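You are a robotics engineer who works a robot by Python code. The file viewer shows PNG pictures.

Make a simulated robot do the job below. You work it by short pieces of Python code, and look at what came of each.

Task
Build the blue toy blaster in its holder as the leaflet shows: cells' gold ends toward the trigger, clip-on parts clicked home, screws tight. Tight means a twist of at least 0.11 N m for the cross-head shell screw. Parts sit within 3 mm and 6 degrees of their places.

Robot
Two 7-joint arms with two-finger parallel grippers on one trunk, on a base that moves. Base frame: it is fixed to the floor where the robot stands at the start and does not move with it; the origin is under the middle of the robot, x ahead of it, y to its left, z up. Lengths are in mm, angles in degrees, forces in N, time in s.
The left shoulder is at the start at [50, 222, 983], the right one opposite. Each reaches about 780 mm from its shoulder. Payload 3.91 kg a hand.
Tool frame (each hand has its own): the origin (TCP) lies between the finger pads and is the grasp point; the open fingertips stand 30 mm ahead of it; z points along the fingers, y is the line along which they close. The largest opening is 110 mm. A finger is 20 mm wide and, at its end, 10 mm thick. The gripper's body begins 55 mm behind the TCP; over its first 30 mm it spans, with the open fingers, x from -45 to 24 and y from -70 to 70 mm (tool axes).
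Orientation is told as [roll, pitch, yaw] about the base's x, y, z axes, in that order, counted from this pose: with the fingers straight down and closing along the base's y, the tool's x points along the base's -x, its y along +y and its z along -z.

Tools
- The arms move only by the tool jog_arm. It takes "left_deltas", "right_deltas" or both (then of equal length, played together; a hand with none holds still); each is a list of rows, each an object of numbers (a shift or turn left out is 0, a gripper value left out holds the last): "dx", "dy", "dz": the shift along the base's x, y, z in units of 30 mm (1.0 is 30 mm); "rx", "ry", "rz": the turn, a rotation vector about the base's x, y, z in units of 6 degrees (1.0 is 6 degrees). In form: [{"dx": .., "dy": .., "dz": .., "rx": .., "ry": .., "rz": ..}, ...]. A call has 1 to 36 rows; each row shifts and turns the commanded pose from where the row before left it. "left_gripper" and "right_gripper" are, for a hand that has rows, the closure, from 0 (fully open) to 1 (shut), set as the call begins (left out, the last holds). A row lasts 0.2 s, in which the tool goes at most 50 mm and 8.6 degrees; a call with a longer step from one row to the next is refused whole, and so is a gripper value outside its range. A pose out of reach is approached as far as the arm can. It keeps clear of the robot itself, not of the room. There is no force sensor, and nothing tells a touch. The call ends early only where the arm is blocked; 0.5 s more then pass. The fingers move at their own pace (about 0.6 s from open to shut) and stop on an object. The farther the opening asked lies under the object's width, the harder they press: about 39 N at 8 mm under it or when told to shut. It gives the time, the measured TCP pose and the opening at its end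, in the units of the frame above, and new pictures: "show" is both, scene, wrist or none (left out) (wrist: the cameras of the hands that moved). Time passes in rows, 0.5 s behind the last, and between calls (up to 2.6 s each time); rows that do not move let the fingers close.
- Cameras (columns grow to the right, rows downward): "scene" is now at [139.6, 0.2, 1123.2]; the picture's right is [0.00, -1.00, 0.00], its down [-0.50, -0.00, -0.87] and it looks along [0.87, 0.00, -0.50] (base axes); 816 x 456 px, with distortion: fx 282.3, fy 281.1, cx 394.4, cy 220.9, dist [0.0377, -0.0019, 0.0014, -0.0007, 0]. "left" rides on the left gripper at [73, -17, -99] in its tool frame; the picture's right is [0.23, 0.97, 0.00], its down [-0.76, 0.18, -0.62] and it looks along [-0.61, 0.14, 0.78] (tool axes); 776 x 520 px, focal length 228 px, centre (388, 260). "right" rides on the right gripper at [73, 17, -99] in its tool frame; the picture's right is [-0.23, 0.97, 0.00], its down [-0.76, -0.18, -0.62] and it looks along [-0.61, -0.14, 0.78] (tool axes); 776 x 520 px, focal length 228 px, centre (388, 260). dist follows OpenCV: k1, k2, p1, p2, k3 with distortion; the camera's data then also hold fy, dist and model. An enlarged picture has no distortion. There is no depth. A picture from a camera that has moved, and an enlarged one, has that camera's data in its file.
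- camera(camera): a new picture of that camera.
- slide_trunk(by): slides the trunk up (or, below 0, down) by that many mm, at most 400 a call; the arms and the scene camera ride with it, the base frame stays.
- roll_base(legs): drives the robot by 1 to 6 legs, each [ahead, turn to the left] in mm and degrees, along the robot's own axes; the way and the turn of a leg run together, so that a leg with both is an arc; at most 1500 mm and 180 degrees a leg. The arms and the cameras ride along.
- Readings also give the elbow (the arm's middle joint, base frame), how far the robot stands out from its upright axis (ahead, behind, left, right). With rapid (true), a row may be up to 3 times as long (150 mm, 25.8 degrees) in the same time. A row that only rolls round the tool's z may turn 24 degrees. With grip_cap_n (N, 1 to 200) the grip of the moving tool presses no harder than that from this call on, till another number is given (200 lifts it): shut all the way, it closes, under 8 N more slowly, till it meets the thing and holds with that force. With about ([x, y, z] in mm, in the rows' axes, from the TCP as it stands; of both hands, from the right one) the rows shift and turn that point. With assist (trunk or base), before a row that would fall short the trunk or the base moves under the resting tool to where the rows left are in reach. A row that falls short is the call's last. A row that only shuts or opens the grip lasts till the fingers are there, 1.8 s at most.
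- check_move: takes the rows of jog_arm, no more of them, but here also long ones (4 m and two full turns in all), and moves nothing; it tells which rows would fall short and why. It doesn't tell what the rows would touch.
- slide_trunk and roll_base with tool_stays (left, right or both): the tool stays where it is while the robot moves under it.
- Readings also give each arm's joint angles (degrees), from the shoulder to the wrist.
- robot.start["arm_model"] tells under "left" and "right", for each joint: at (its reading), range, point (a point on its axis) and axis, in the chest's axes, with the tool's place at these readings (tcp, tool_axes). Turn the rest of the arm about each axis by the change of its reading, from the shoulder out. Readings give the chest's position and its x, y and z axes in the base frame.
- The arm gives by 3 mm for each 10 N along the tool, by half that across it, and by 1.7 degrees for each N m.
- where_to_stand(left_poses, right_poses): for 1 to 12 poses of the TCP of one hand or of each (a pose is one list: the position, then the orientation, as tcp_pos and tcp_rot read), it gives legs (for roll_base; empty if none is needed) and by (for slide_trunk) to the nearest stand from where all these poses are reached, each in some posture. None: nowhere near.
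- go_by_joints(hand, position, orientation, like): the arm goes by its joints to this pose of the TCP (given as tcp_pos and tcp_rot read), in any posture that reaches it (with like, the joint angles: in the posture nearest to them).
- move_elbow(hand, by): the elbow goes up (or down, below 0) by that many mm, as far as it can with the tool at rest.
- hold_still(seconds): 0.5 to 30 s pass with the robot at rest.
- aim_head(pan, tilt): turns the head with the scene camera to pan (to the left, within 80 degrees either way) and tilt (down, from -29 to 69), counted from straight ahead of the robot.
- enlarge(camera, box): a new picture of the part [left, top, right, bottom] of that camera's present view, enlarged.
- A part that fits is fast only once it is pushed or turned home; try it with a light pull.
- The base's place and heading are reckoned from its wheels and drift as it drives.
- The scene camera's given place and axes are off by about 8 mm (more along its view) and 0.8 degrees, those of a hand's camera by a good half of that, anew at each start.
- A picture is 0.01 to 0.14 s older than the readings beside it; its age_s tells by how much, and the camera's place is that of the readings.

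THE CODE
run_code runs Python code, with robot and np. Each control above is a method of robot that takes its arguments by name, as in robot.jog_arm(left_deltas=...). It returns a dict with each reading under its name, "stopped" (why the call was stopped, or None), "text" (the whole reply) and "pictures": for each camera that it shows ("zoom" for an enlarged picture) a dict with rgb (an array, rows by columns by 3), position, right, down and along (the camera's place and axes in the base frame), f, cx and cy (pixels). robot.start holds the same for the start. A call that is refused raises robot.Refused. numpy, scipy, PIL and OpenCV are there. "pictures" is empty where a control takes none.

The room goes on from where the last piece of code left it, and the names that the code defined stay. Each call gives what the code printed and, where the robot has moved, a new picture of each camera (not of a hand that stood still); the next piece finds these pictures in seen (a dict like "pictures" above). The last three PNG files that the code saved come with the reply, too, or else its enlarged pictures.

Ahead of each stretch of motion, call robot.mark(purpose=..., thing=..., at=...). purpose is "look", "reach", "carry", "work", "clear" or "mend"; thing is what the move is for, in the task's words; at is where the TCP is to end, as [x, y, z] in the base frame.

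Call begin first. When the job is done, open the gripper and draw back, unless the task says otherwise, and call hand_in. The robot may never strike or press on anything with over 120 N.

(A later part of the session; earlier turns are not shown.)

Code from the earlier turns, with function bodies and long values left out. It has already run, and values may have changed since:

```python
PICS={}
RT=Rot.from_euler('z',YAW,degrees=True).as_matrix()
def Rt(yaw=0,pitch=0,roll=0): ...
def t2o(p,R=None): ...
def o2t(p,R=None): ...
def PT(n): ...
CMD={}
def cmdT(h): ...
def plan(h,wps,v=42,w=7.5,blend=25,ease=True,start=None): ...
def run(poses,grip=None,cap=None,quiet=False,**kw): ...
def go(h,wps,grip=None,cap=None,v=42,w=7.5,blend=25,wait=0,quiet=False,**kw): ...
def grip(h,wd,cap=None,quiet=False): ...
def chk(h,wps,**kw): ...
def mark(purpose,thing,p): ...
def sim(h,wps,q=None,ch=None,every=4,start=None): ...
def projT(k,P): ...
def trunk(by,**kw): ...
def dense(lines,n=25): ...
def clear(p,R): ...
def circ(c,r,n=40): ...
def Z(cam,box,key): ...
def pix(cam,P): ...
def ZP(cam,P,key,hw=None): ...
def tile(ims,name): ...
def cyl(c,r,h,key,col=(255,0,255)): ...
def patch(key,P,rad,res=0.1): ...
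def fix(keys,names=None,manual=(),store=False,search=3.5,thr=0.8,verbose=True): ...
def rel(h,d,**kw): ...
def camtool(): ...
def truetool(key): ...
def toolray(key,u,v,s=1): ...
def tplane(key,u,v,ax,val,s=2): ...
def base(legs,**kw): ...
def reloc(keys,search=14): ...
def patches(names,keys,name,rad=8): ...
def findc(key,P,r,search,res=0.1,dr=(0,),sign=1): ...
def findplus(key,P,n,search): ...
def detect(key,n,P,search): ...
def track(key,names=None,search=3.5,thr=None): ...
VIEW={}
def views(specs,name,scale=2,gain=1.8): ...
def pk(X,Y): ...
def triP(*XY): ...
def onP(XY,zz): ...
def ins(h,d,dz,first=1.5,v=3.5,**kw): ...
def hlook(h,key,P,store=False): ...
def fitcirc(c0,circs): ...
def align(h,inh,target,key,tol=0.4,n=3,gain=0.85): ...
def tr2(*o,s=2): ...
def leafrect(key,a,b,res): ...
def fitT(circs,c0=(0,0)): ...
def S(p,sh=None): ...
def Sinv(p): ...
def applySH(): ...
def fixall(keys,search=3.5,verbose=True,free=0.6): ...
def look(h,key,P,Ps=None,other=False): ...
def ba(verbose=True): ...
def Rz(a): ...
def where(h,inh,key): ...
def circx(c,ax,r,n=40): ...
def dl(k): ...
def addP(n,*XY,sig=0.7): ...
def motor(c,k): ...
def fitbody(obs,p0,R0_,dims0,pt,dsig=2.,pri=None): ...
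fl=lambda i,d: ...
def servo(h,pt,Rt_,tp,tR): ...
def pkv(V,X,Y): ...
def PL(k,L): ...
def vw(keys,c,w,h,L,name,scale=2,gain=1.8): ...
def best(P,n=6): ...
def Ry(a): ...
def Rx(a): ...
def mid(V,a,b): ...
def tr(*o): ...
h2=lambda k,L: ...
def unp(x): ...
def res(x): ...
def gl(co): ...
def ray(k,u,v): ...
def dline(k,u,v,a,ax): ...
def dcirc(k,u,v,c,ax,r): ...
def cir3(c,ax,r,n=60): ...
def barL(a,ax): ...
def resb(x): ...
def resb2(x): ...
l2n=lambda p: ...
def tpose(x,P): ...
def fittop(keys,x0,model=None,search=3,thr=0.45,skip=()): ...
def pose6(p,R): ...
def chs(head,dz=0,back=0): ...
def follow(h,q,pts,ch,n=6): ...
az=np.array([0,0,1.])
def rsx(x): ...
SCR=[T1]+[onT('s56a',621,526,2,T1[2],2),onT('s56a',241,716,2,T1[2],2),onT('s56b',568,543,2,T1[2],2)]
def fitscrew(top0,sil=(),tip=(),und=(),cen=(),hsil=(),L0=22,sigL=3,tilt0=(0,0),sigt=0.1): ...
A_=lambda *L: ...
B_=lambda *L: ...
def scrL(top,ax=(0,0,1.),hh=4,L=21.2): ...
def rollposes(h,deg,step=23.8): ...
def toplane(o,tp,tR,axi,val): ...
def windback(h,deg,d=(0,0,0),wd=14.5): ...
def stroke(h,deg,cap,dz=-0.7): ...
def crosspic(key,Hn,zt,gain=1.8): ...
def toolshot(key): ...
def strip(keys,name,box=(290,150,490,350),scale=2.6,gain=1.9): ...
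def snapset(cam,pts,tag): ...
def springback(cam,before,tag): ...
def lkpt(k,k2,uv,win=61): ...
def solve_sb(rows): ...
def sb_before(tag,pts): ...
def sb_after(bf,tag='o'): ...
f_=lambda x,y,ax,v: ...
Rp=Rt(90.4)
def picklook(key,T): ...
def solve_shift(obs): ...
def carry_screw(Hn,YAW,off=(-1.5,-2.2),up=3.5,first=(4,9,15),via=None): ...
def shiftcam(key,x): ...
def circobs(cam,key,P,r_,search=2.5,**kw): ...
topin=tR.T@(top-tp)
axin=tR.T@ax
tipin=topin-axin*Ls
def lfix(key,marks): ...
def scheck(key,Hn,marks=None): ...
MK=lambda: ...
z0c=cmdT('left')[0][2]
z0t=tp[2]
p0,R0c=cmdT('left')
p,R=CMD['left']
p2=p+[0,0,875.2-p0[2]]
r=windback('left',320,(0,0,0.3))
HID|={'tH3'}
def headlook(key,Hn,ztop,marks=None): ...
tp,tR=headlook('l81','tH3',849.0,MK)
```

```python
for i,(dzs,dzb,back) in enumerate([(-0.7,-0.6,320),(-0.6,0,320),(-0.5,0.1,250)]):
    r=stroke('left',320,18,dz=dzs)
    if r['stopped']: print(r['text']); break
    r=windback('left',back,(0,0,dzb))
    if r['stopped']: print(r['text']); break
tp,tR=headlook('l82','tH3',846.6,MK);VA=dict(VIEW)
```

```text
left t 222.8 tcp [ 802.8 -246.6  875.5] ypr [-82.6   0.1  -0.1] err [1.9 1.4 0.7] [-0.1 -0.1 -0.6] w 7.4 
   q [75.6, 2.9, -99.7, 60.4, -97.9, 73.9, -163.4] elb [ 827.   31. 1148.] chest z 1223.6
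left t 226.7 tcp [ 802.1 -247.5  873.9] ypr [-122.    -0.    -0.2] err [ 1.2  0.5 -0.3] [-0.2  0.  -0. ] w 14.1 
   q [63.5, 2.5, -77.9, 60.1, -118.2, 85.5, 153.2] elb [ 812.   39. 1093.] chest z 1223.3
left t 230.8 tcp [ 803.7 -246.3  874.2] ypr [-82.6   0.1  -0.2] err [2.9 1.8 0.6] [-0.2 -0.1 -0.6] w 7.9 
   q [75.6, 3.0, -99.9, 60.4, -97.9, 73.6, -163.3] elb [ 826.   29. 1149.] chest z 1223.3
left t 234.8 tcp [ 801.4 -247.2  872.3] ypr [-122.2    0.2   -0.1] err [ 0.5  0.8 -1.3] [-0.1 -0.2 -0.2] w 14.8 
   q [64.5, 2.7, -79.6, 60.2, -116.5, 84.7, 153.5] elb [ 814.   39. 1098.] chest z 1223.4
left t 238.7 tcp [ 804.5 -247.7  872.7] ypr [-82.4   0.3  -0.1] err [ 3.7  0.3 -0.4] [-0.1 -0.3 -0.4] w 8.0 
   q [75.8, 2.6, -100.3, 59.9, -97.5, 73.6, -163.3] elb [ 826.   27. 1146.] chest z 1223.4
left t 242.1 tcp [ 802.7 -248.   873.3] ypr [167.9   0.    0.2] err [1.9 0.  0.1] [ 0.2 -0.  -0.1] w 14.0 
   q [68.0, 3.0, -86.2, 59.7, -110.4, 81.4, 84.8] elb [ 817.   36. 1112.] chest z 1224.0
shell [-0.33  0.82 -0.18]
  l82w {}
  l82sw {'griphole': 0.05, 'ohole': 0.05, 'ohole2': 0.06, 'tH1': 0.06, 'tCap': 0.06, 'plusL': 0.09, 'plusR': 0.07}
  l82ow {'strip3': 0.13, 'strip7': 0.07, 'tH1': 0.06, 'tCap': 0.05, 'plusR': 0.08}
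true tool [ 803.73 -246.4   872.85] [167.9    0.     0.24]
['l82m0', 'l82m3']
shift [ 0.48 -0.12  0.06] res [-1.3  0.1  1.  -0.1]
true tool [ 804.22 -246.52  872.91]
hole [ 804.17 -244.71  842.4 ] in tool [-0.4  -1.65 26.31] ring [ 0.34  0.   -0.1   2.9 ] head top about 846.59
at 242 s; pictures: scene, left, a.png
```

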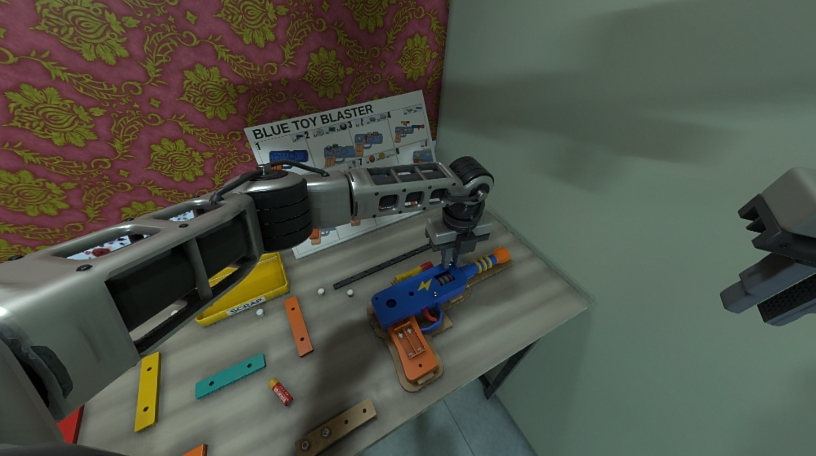

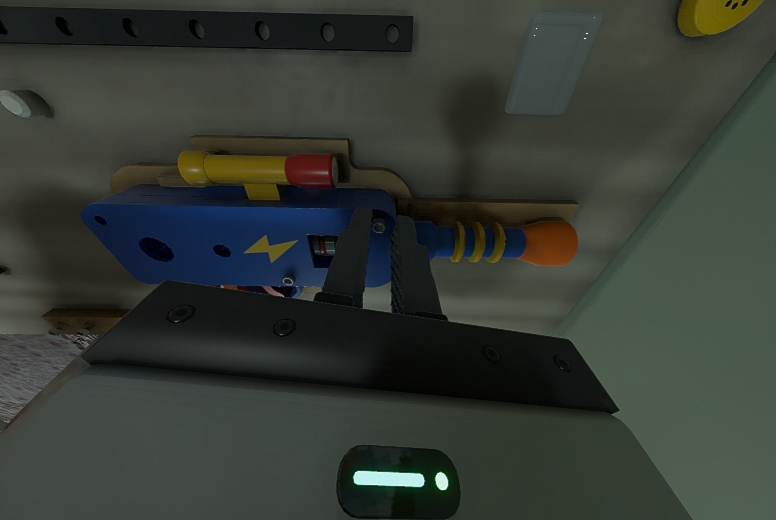

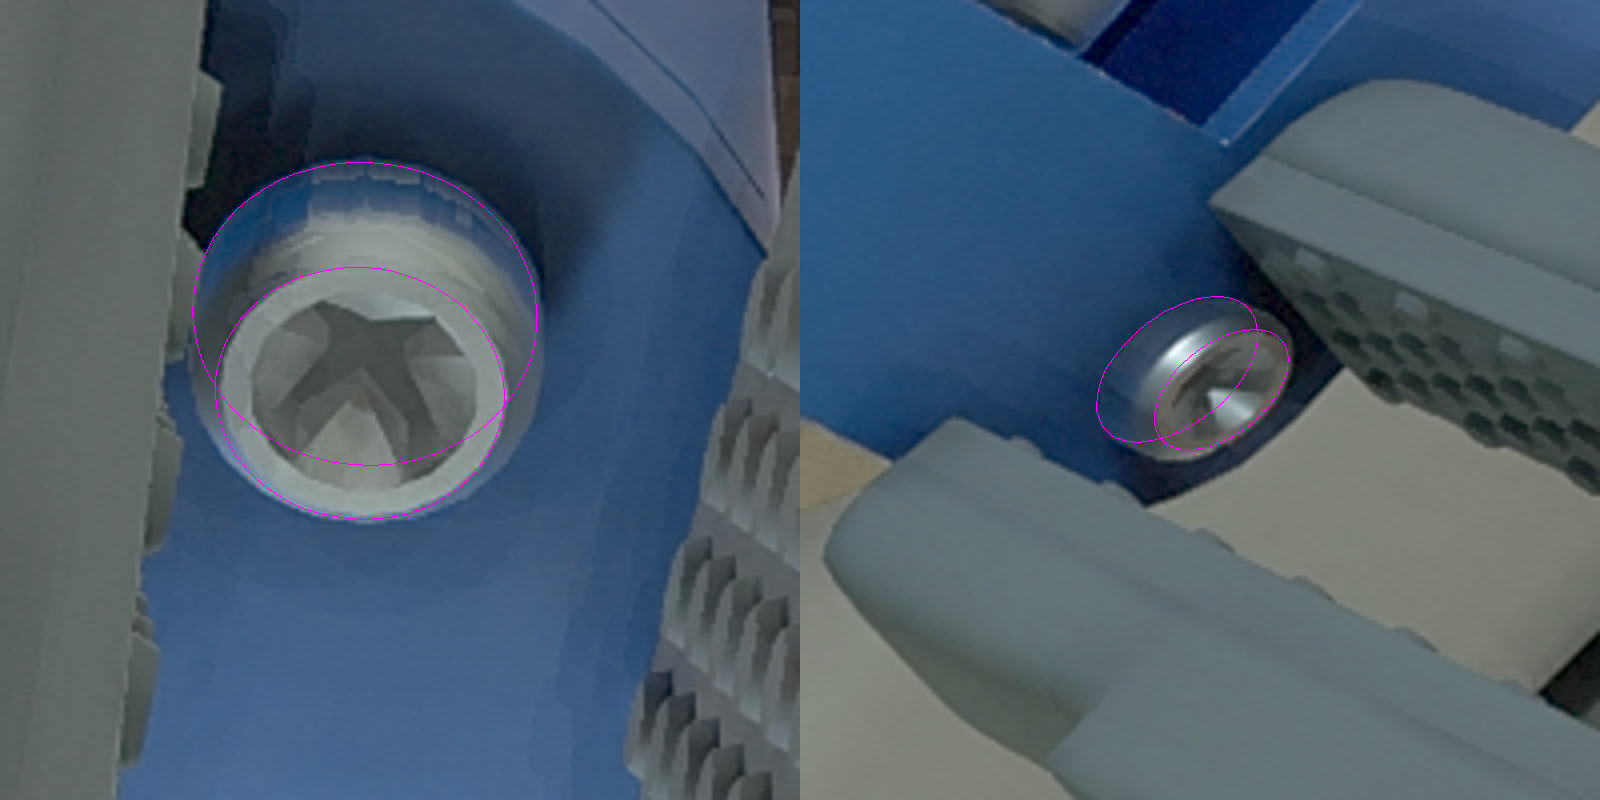

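```python
toolshot('u2')
r=stroke('left',200,30,dz=0); toolshot('u3')
strip(['u2','u3'],'a.png',box=(240,130,520,390))
```

```text
left t 244.9 tcp [ 803.1 -247.5  872.9] ypr [-32.2   0.1   0.2] err [ 2.3  0.6 -0.3] [ 0.2 -0.1 -0.2] w 8.1 
   q [74.7, 2.6, -98.5, 59.7, -99.1, 74.8, -113.3] elb [ 824.   30. 1141.] chest z 1224.0
at 245 s; pictures: scene, left, a.png
```

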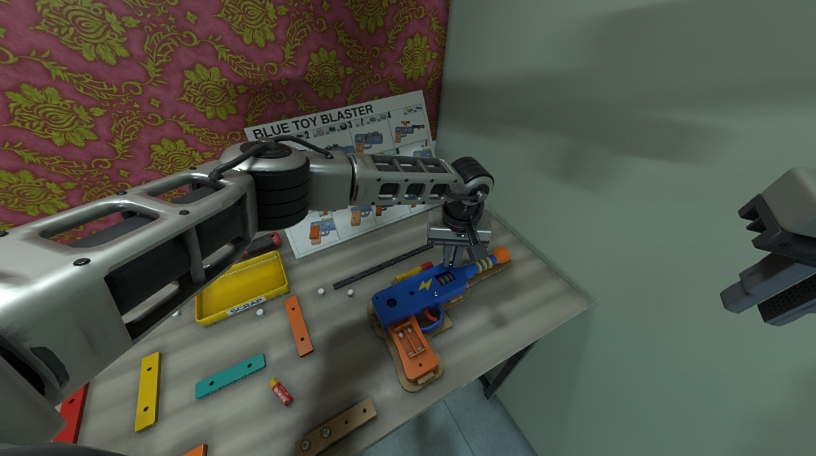

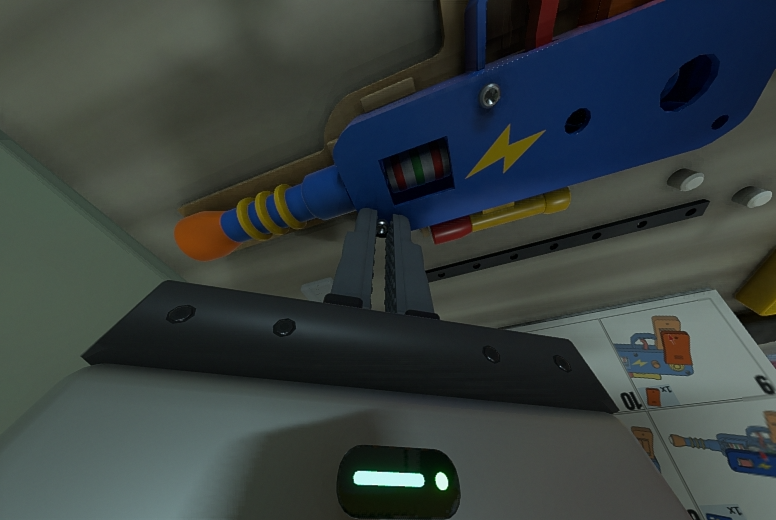

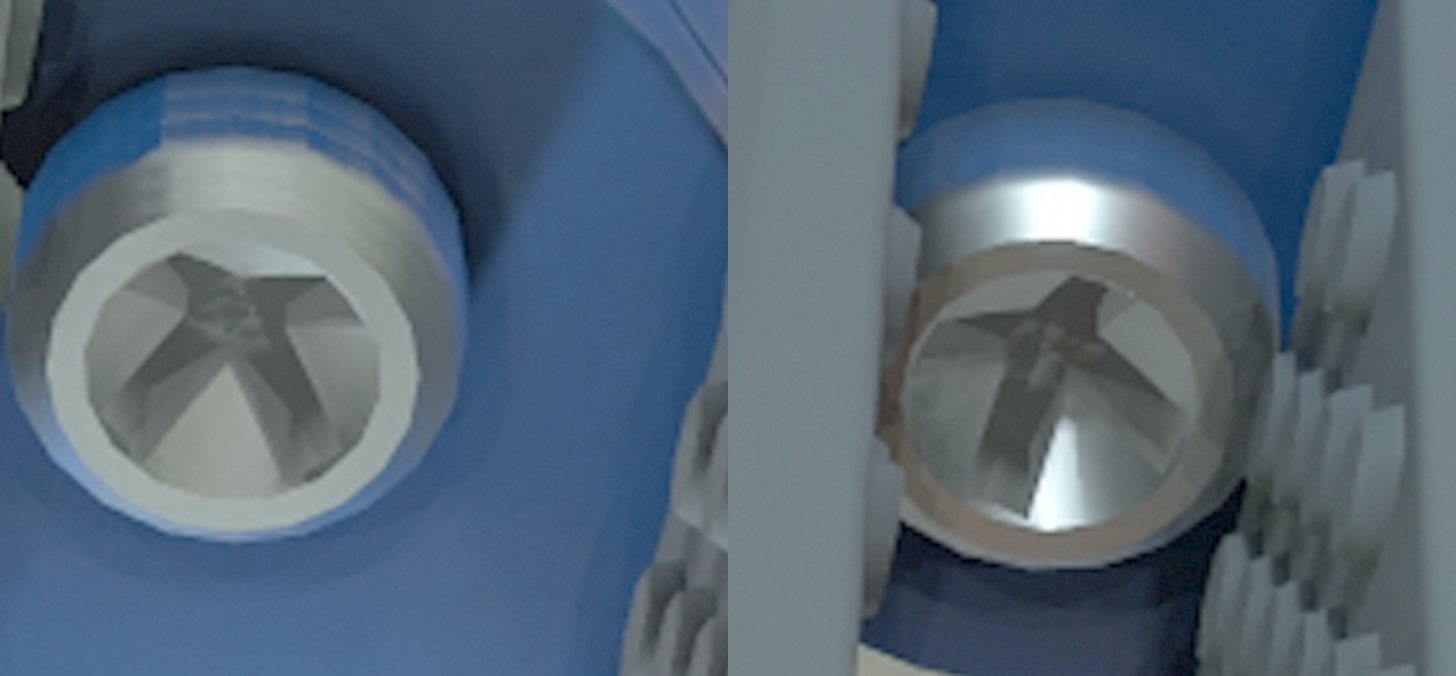

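```python
p0,R0c=cmdT('left')
pg=np.array([652.4,77.6,849.6])
for zz in (860,864,868):
    wps=[(p0+[0,0,16],R0c),(np.array([700,-60,893]),Rt(50)),(np.array([655,45,zz+6]),Rp),(np.r_[pg[:2],zz],Rp),(pg,Rp)]
    t_=chk('left',wps)
sim('left',wps)
```

```text
every row is in reach
every row is in reach
every row is in reach
0 [ 798. -243.  887.] [  76.    4.  -98.   64.  -99.   76. -109.] e0.0 elb [ 831.   34. 1149.]
4 [ 762. -176.  891.] [  76.   16.  -99.   89. -104.   77.  -65.] e0.0 elb [ 865.   86. 1148.]
8 [ 725. -107.  892.] [  73.   25.  -99.  109. -111.   80.  -24.] e0.0 elb [ 880.  130. 1138.]
12 [690. -36. 889.] [  66.   32.  -99.  126. -119.   84.   15.] e0.0 elb [ 882.  176. 1116.]
16 [657.  44. 874.] [  55.   41. -102.  140. -134.   88.   50.] e0.0 elb [ 871.  236. 1086.]
18 [652.  78. 850.] [  51.   47. -108.  141. -143.   85.   51.] e0.0 elb [ 864.  269. 1082.]
at 245 s; pictures: scene
```

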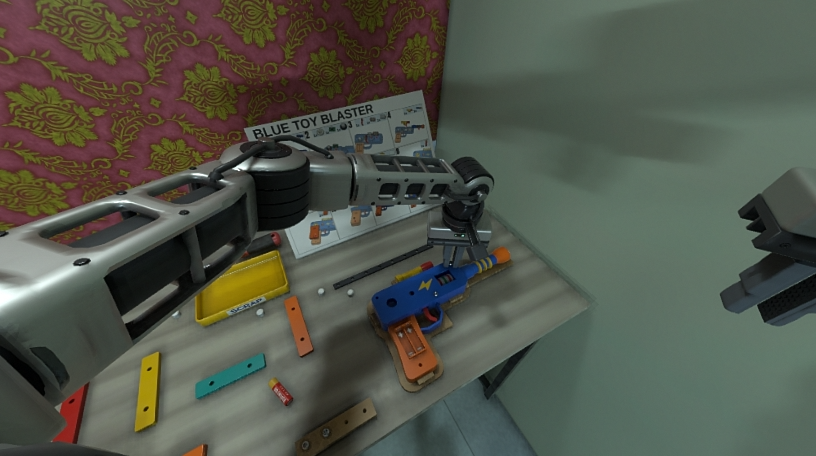

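```python
pg=np.array([651.8,77.2,850.5])
mark('clear','screw',p0+[0,0,14])
grip('left',16,quiet=True)
wps=[(p0+[0,0,16],R0c),(np.array([700,-60,890]),Rt(45)),(np.array([653,45,866]),Rp),(pg+[0,-5,5],Rp),(pg,Rp)]
print(chk('left',wps)['text'])
ps=plan('left',wps,v=38,w=8.4,blend=10); print(len(ps))
mark('reach','screw',pg)
r=run({'left':ps+[ps[-1]]},grip={'left':19})
tp,tR=picklook('l83',SCR[2]);VA=dict(VIEW)
```

```text
every row is in reach
every row is in reach
17
left t 249.3 tcp [654.2  78.1 850.7] ypr [90.2 -0.1 -0.2] err [2.4 0.9 0.2] [-0.2  0.1 -0.2] w 19.0 
   q [47.3, 48.3, -103.7, 140.9, -143.6, 85.7, 47.8] elb [ 857.  279. 1076.] chest z 1224.3
l83w fix [ 0.03 -0.03  0.03] [-0.45 -0.96 -0.36] {'teal': 0.05}
[654.94  78.5  850.4 ] [89.99 -0.11 -0.22] head in tool [-0.13  0.23 26.02]
at 249 s; pictures: scene, left, a.png
```

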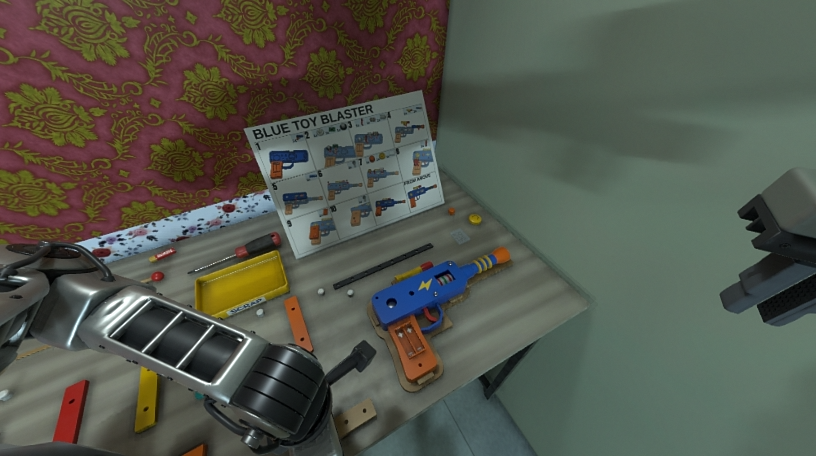

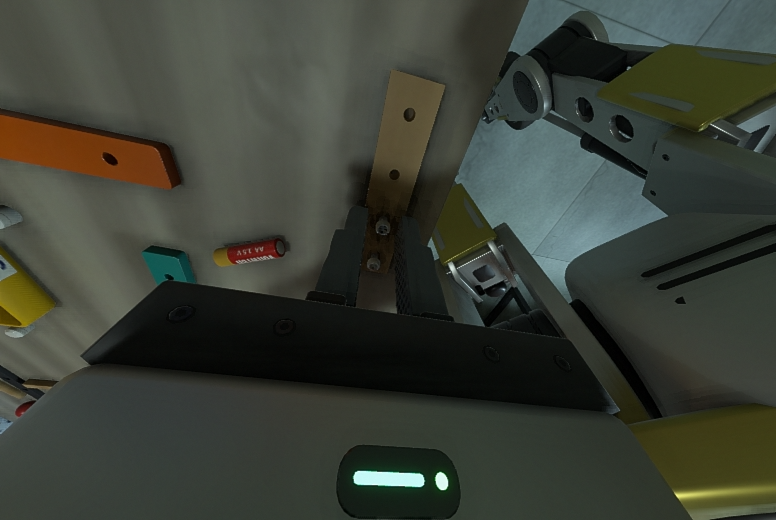

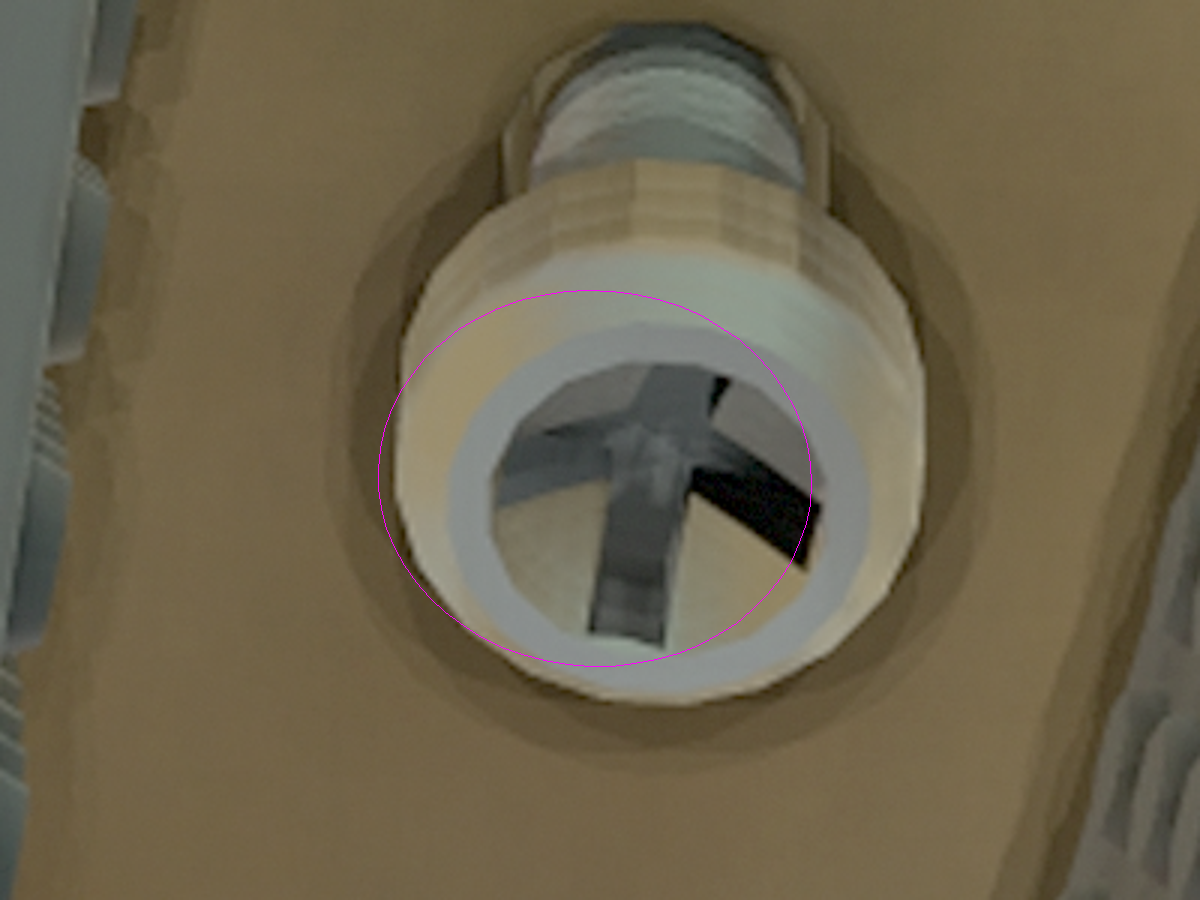

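```python
ZP('left',np.array([742,128,807]),'c1a')
grip('left',0,cap=15)
def via3(p0,R0c,hov): return [(p0+[0,0,15],R0c),(p0+[10,-28,27],Rt(97)),(p0+[50,-75,52],Rt(130)),(hov+[-10,10,12],Rt(214)),(hov,Rt(224))]
p0,R0c=cmdT('left'); H=PT('tH1'); hov=np.array([H[0]-1.5,H[1]-1.8,H[2]+47.3+3.5])
wps=via3(p0,R0c,hov); print(chk('left',wps)['text'])
ps=plan('left',wps,v=30,w=8.4,blend=6,start=None); print(len(ps),[np.round(o2t(*q_)[0]-p0,1) for q_ in ps[:5]])
sim('left',wps)
```

```text
left t 250.7 tcp [654.2  78.1 850.9] ypr [90.2 -0.1 -0.2] err [2.4 0.9 0.4] [-0.2  0.1 -0.2] w 8.4 
   q [47.3, 48.3, -103.7, 140.9, -143.6, 85.7, 47.8] elb [ 857.  279. 1076.] chest z 1224.3
every row is in reach
every row is in reach
18 [array([ 1. , -2.7, 15.8]), array([ 10.1, -27.4,  26.8]), array([ 20. , -39.8,  33.3]), array([ 30. , -51.5,  39.5]), array([ 40. , -63.3,  45.8])]
0 [655.  68. 867.] [  49.   47. -101.  142. -140.   89.   50.] e0.0 elb [ 861.  269. 1077.]
4 [691.  15. 895.] [  51.   43.  -87.  136. -127.   94.   71.] e0.0 elb [ 866.  244. 1079.]
8 [723. -13. 903.] [  50.   41.  -79.  129. -123.   96.   92.] e0.0 elb [ 865.  237. 1075.]
12 [754. -36. 904.] [  49.   39.  -73.  122. -122.   97.  114.] e0.0 elb [ 861.  230. 1069.]
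16 [784. -59. 905.] [  48.   36.  -67.  114. -122.   99.  135.] e0.0 elb [ 857.  218. 1061.]
19 [802. -75. 893.] [  46.   33.  -65.  108. -124.   98.  147.] e0.0 elb [ 851.  208. 1052.]
at 251 s; pictures: scene, left, 1023_zoom.png, 1024_zoom.png
```

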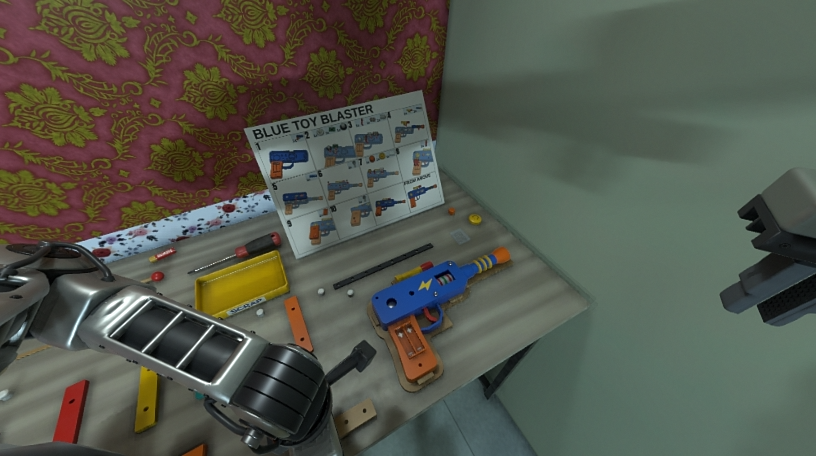

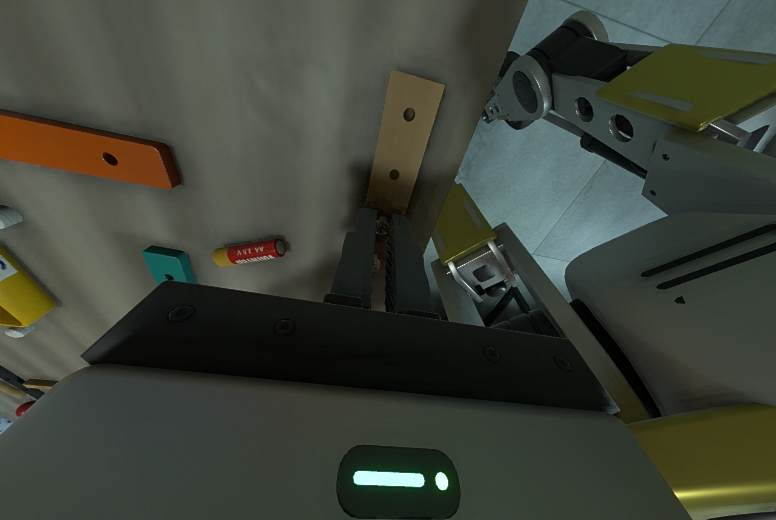

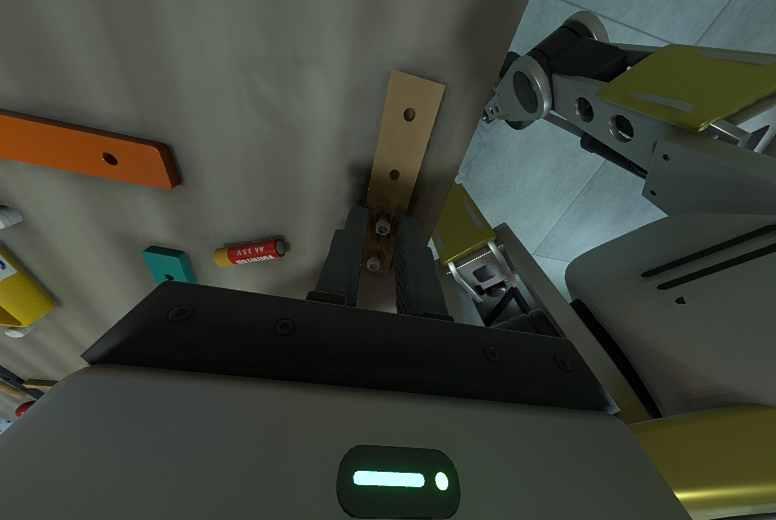

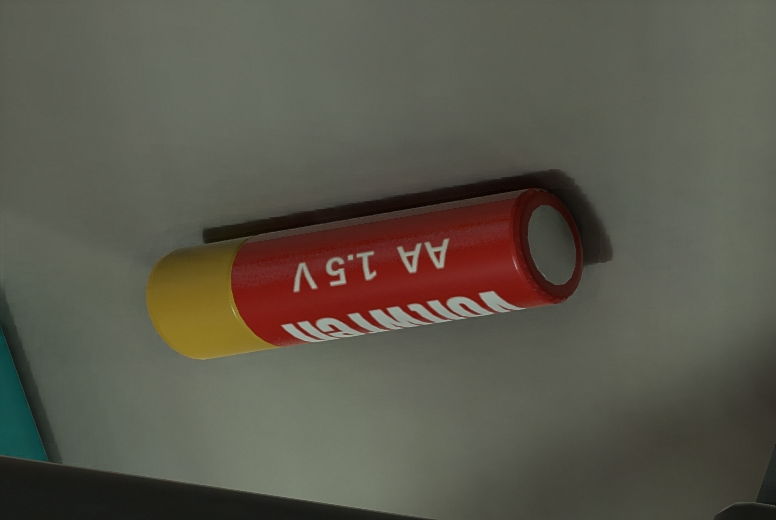

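```python
wps=[(p0+[0,0,15],R0c),(p0+[10,-28,27],Rt(97)),(p0+[50,-75,52],Rt(130)),(hov+[-10,10,12],Rt(220)),(hov,Rt(230))]
mark('carry','screw',hov)
ps=plan('left',wps,v=30,w=8.4,blend=6)
pre=[t2o(p0+[0,0,z_],R0c) for z_ in (4,9,14)]
r=run({'left':pre+ps+[ps[-1]]})
c=PT('tH1')+[0,0,8]
tp,tR=look('left','l84',c,c,True)
H=PT('tH1'); top=tp+tR@[-0.6,0.2,26]; Lx=[cir3(H,az,2.9)]+scrL(top)
vw(['l84'],c,400,300,Lx,'a.png',scale=3);VA=dict(VIEW)
vw(['l84o','l84s'],c,200,200,Lx,'b.png',scale=4);VB=dict(VIEW)
```

```text
left t 255.6 tcp [802.6 -73.3 892.8] ypr [-130.3   -0.     0. ] err [ 0.5  1.3 -0.4] [ 0.   0.  -0.3] w 8.4 
   q [47.3, 34.1, -65.5, 108.2, -123.5, 97.9, 153.1] elb [ 856.  209. 1057.] chest z 1223.3
shell [-0.   -0.02 -0.5 ]
  l84w {'griphole': 0.37, 'strip1': 0.14, 'strip2': 0.19, 'minusL': 0.56, 'minusR': 0.29}
  l84sw {'griphole': 0.07, 'ohole': 0.17, 'ohole2': 0.04, 'tCap': 0.18, 'plusL': 0.08, 'plusR': 0.03}
  l84ow {'strip1': 0.09, 'strip2': 0.05, 'strip3': 0.19, 'strip7': 0.05, 'tH1': 0.05, 'tCap': 0.1, 'plusR': 0.03}
true tool [804.69 -71.93 893.27] [-130.29    0.07    0.02]
at 256 s; pictures: scene, left, a.png, b.png
```

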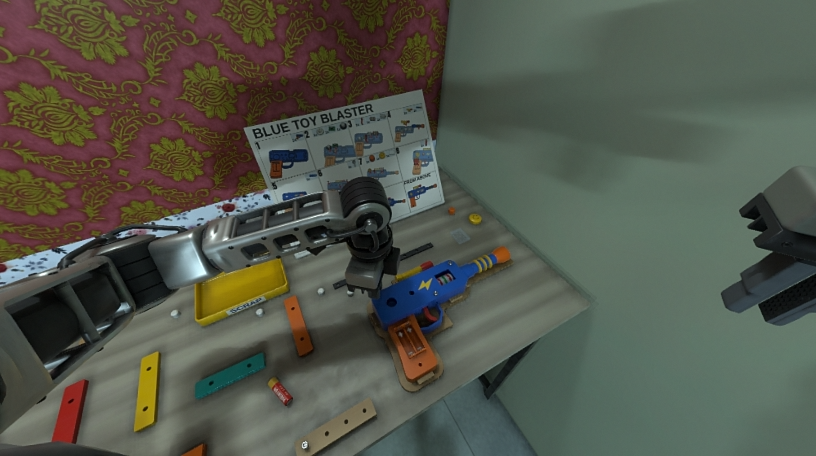

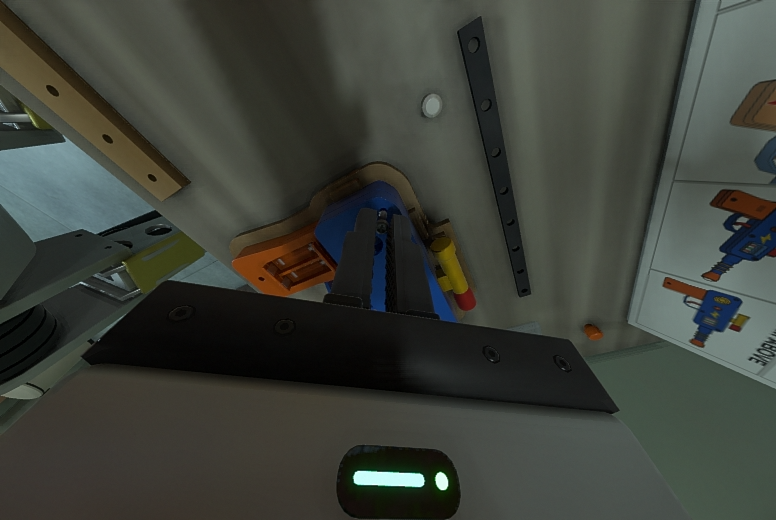

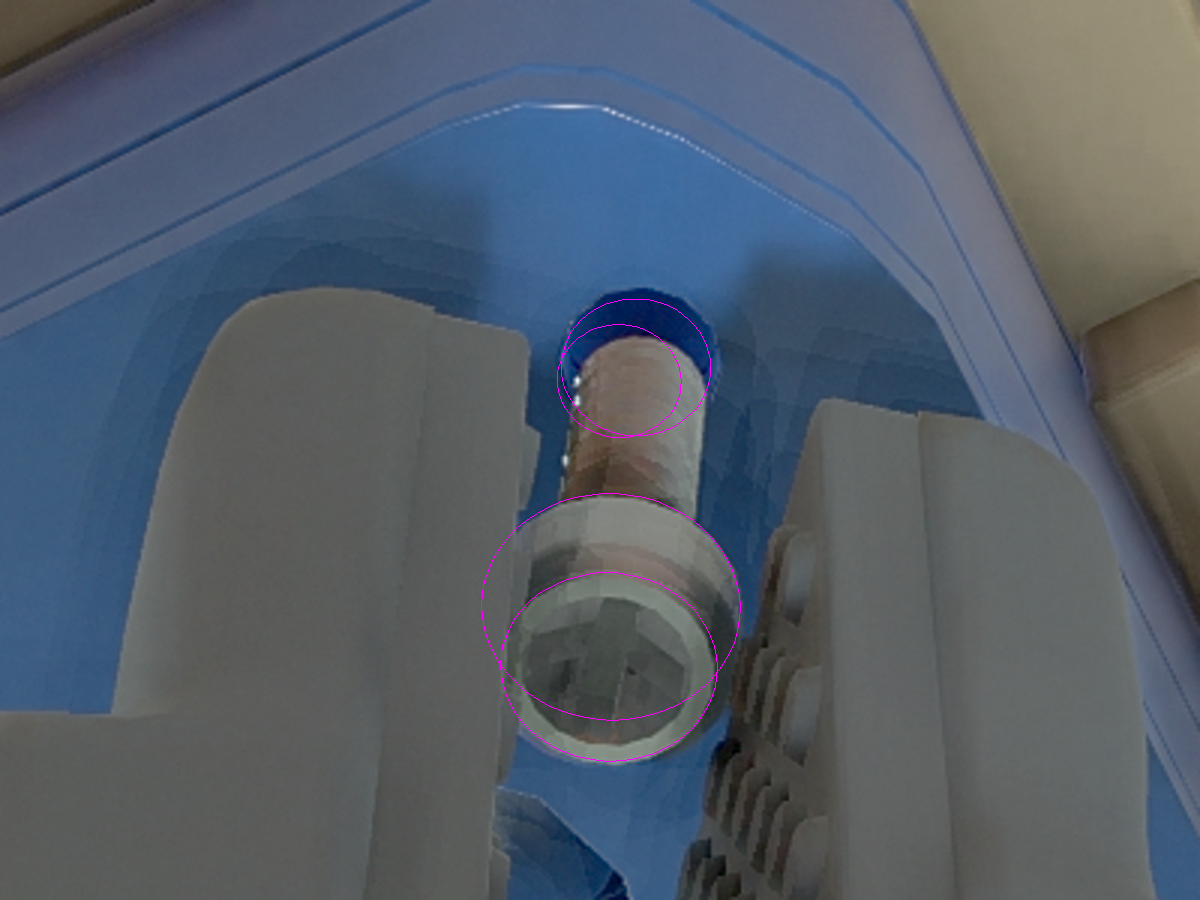

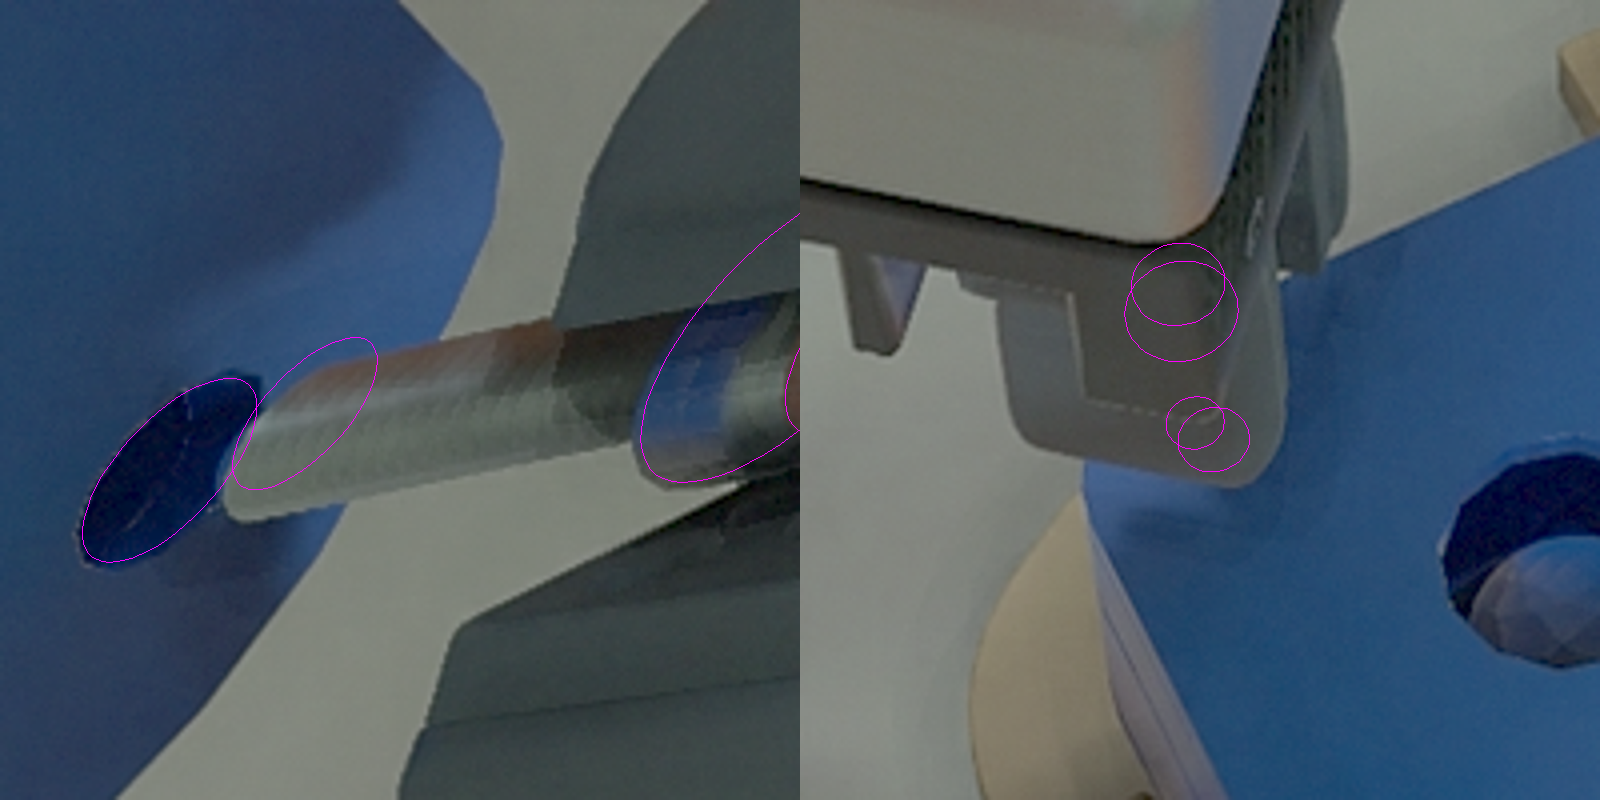

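```python
sh_=solve_shift([pkv(VA,640,361)+(H,)]); shiftcam('l84',sh_); tp,tR=truetool('l84')
top,ax,Ls=fitscrew(tp+tR@[-0.6,0.2,26],sil=A_((574,400),(560,495),(706,400),(694,515))+B_((260,521),(620,441),(360,358),(545,320)),tip=A_((595,352),(642,336),(685,350))+B_((224,495),(250,425),(310,373)),
   und=A_((560,503),(620,495),(690,520))+B_((633,440),(650,370),(665,487)),cen=A_((607,669)),L0=21.2,sigL=0.1)
topin=tR.T@(top-tp); axin=tR.T@ax; tipin=topin-axin*Ls
print('hole',H,'in tool: top',topin,'axis',axin)
Lx=[cir3(H,az,2.9)]+scrL(top,ax)
views([('l84',c,270,270,PL('l84',Lx)),('l84o',c,270,270,PL('l84o',Lx))],'a.png',3)
```

```text
shift [-0.24 -0.16  0.13] res [-0.  0.]
top [804.12 -72.67 867.28] tilt [-1.95  1.83] L 21.15 r 2.46 tip [804.84 -73.35 846.16] res [ 0.2 -0.1  0.  -0.1  0.7 -0.6  0.1 -1.   0.1  0.8  0.3  1.   0.2  0.8  0.2  0.2  0.1  0.1  0.5  0.3 -0.2 -0.1]
hole [804.42 -73.9  842.4 ] in tool: top [-0.68  0.1  26.11] axis [ 0.   -0.05 -1.  ]
at 256 s; pictures: a.png
```

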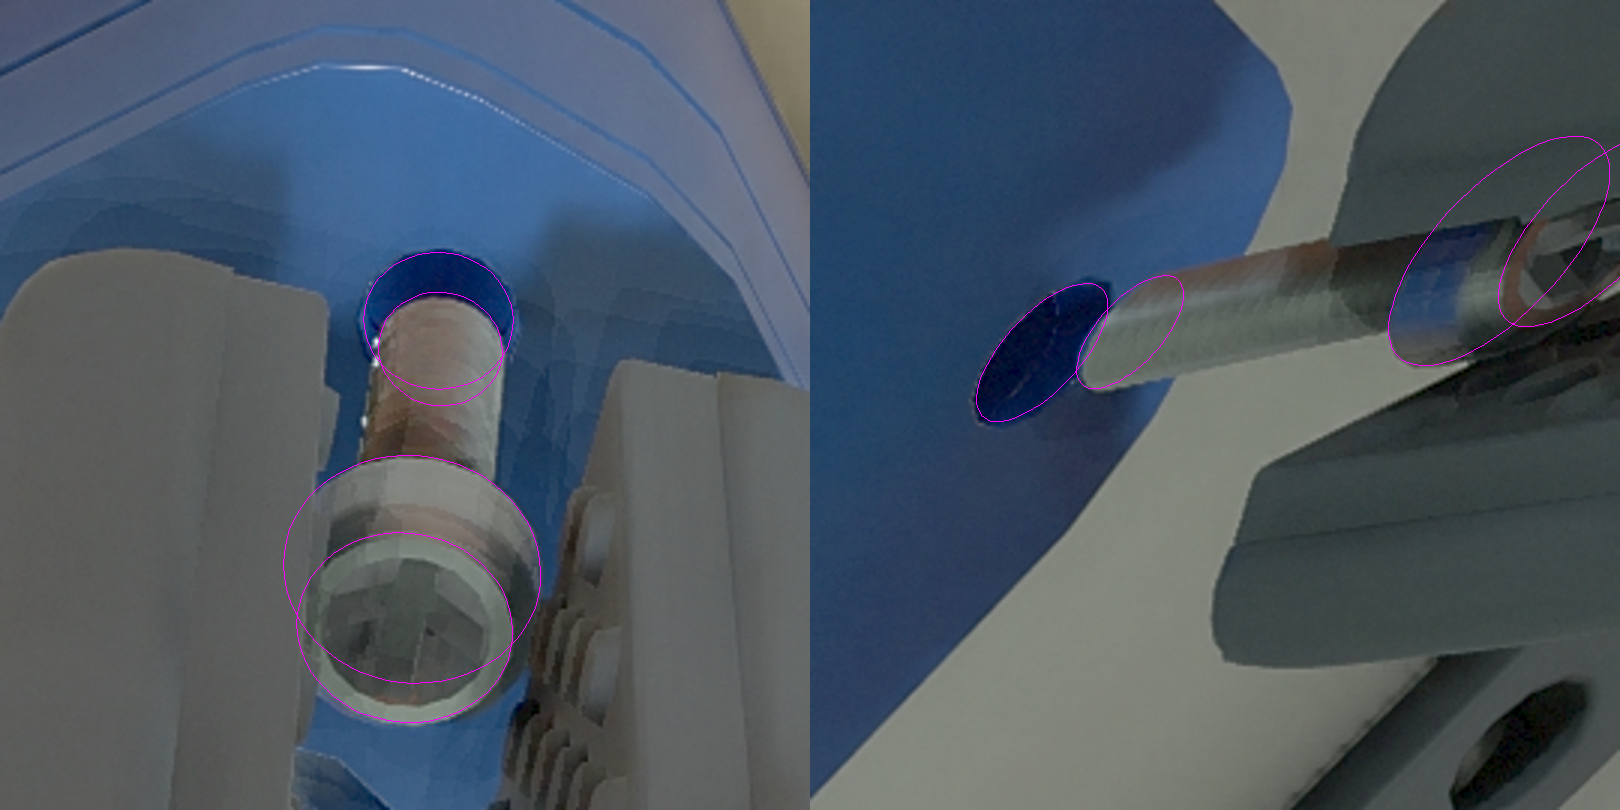

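```python
r=ins('left',[-0.35,-0.6],-6.6,first=1.5,v=2.4)
tp,tR=scheck('l85','tH1');VA=dict(VIEW)
```

```text
left t 256.7 tcp [803.6 -73.6 886.1] ypr [-130.4   -0.     0. ] err [ 1.8  1.7 -0.5] [ 0.   0.  -0.4] w 8.4 
   q [46.8, 33.8, -65.9, 107.4, -124.2, 97.1, 152.7] elb [ 852.  210. 1052.] chest z 1223.3
shell [ 0.01 -0.04 -0.55]
  l85w {'griphole': 0.33, 'strip1': 0.04, 'strip2': 0.01, 'minusL': 0.65, 'minusR': 0.3}
  l85sw {'griphole': 0.03, 'ohole': 0.07, 'ohole2': 0.08, 'tCap': 0.04, 'plusL': 0.04, 'plusR': 0.05}
  l85ow {'strip1': 0.03, 'strip2': 0.03, 'strip3': 0.18, 'strip7': 0.04, 'tCap': 0.11, 'plusR': 0.02}
true tool [804.19 -72.86 886.46] [-130.44    0.04    0.02]
tip [804.55 -74.11 839.22] top [803.84 -73.44 860.34] hole [804.49 -73.95 842.4 ]
at 257 s; pictures: scene, left, a.png
```

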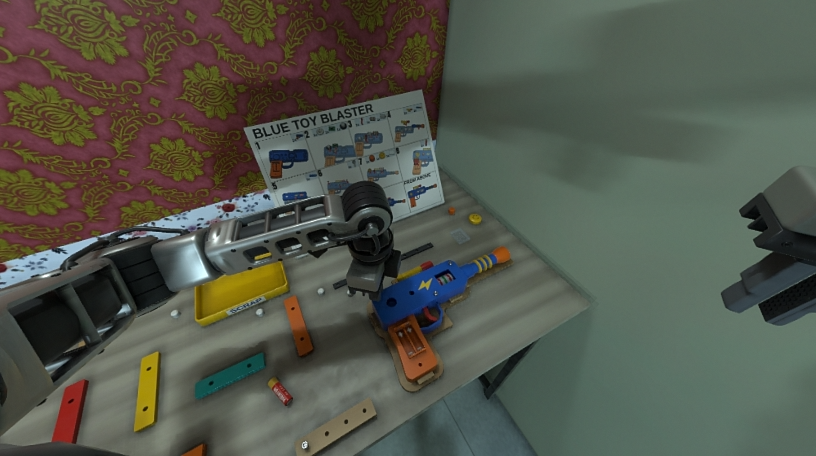

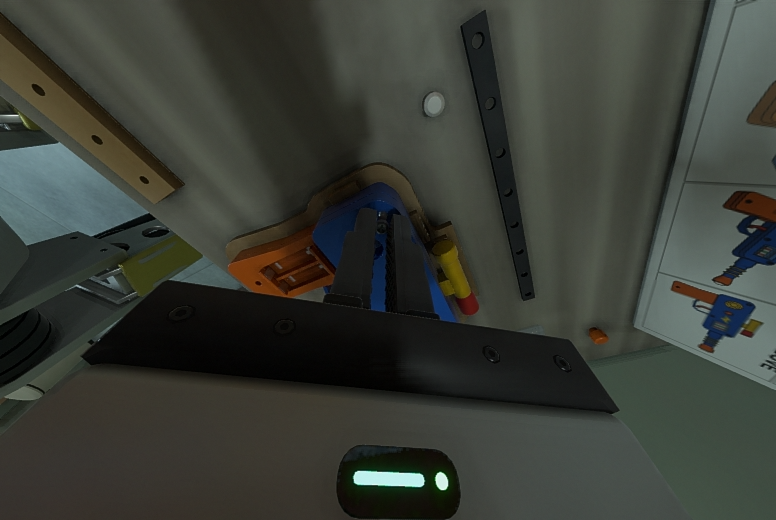

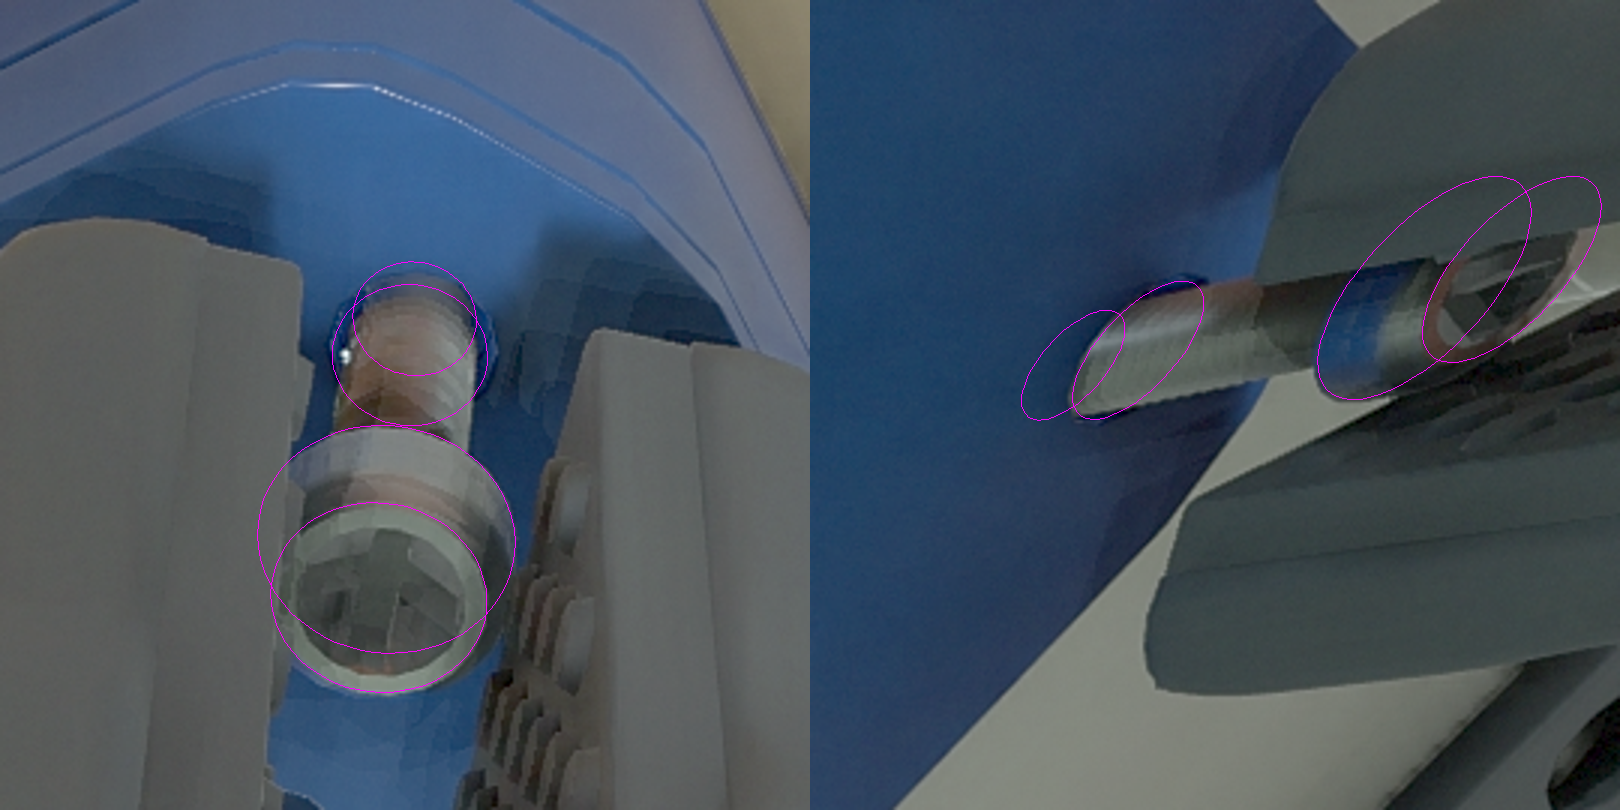

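```python
p0,R0c=cmdT('left')
mark('work','screw',p0+[0,0,-11])
r=go('left',[(p0+[0.4,-0.4,-12.0],R0c)],v=3.5,blend=0,wait=1)
c=PT('tH1')+[0,0,4]
tp,tR=look('left','l86',c,c,False); print('tip',tp+tR@tipin, 'top',tp+tR@topin,PT('tH1'))
if (tp+tR@tipin)[2]<829.6:
    r=run({'left':rollposes('left',320)}); print(r['stopped'])
    r=windback('left',320,(0,0,0.3)); print(r['stopped'],r["left joints allow a turn about the tool's z of"])
    HID|={'tH1'}
    tp,tR=headlook('l87','tH1',848.7);VA=dict(VIEW)
```

```text
left t 258.0 tcp [803.1 -73.6 875.7] ypr [-130.4   -0.     0. ] err [0.9 2.1 1.1] [ 0.   0.  -0.4] w 8.4 
   q [45.9, 33.7, -66.5, 106.3, -125.3, 95.7, 152.1] elb [ 853.  212. 1049.] chest z 1223.4
shell [-0.08  0.33 -0.36]
  l86w {'strip1': 0.05, 'strip2': 0.03, 'strip3': 0.06, 'minusL': 0.3, 'minusR': 0.42}
  l86sw {'griphole': 0.09, 'strip3': 0.2, 'ohole': 0.07, 'ohole2': 0.12, 'tCap': 0.07, 'plusL': 0.07, 'plusR': 0.04}
true tool [804.72 -72.4  875.63] [-130.47    0.05    0.09]
tip [805.09 -73.6  828.39] top [804.38 -72.95 849.52] [804.15 -73.46 842.4 ]
left t 261.3 tcp [804.2 -74.4 876. ] ypr [-90.1  -0.1   0. ] err [2.  1.3 1.4] [ 0.   0.1 -0.1] w 8.4 
   q [77.0, 35.8, -105.1, 106.3, -107.2, 71.5, -156.2] elb [ 899.  181. 1160.] chest z 1223.3
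None
left t 265.3 tcp [804.1 -75.2 873.6] ypr [-130.2   -0.1   -0. ] err [ 1.9  0.5 -1.3] [-0.   0.1 -0.2] w 15.0 
   q [45.9, 33.7, -66.6, 105.8, -125.3, 95.2, 152.0] elb [ 850.  211. 1049.] chest z 1223.9
None [340.0, -40.0]
shell [-0.06  0.19 -0.38]
  l87w {'strip1': 0.06, 'strip2': 0.12, 'strip3': 0.09, 'minusL': 0.48, 'minusR': 0.38}
  l87sw {'griphole': 0.09, 'ohole': 0.26, 'ohole2': 0.15, 'tCap': 0.17, 'plusL': 0.04, 'plusR': 0.06}
  l87ow {'strip1': 0.05, 'strip2': 0.06, 'strip3': 0.13, 'tCap': 0.03, 'plusR': 0.04}
true tool [805.37 -73.01 874.58] [-130.23   -0.03    0.03]
hole [804.2  -73.62 842.4 ] in tool [-1.22 -0.47 25.88] ring [0.43 0.1  0.2  2.9 ] head top about 848.33
at 265 s; pictures: scene, left, a.png
```

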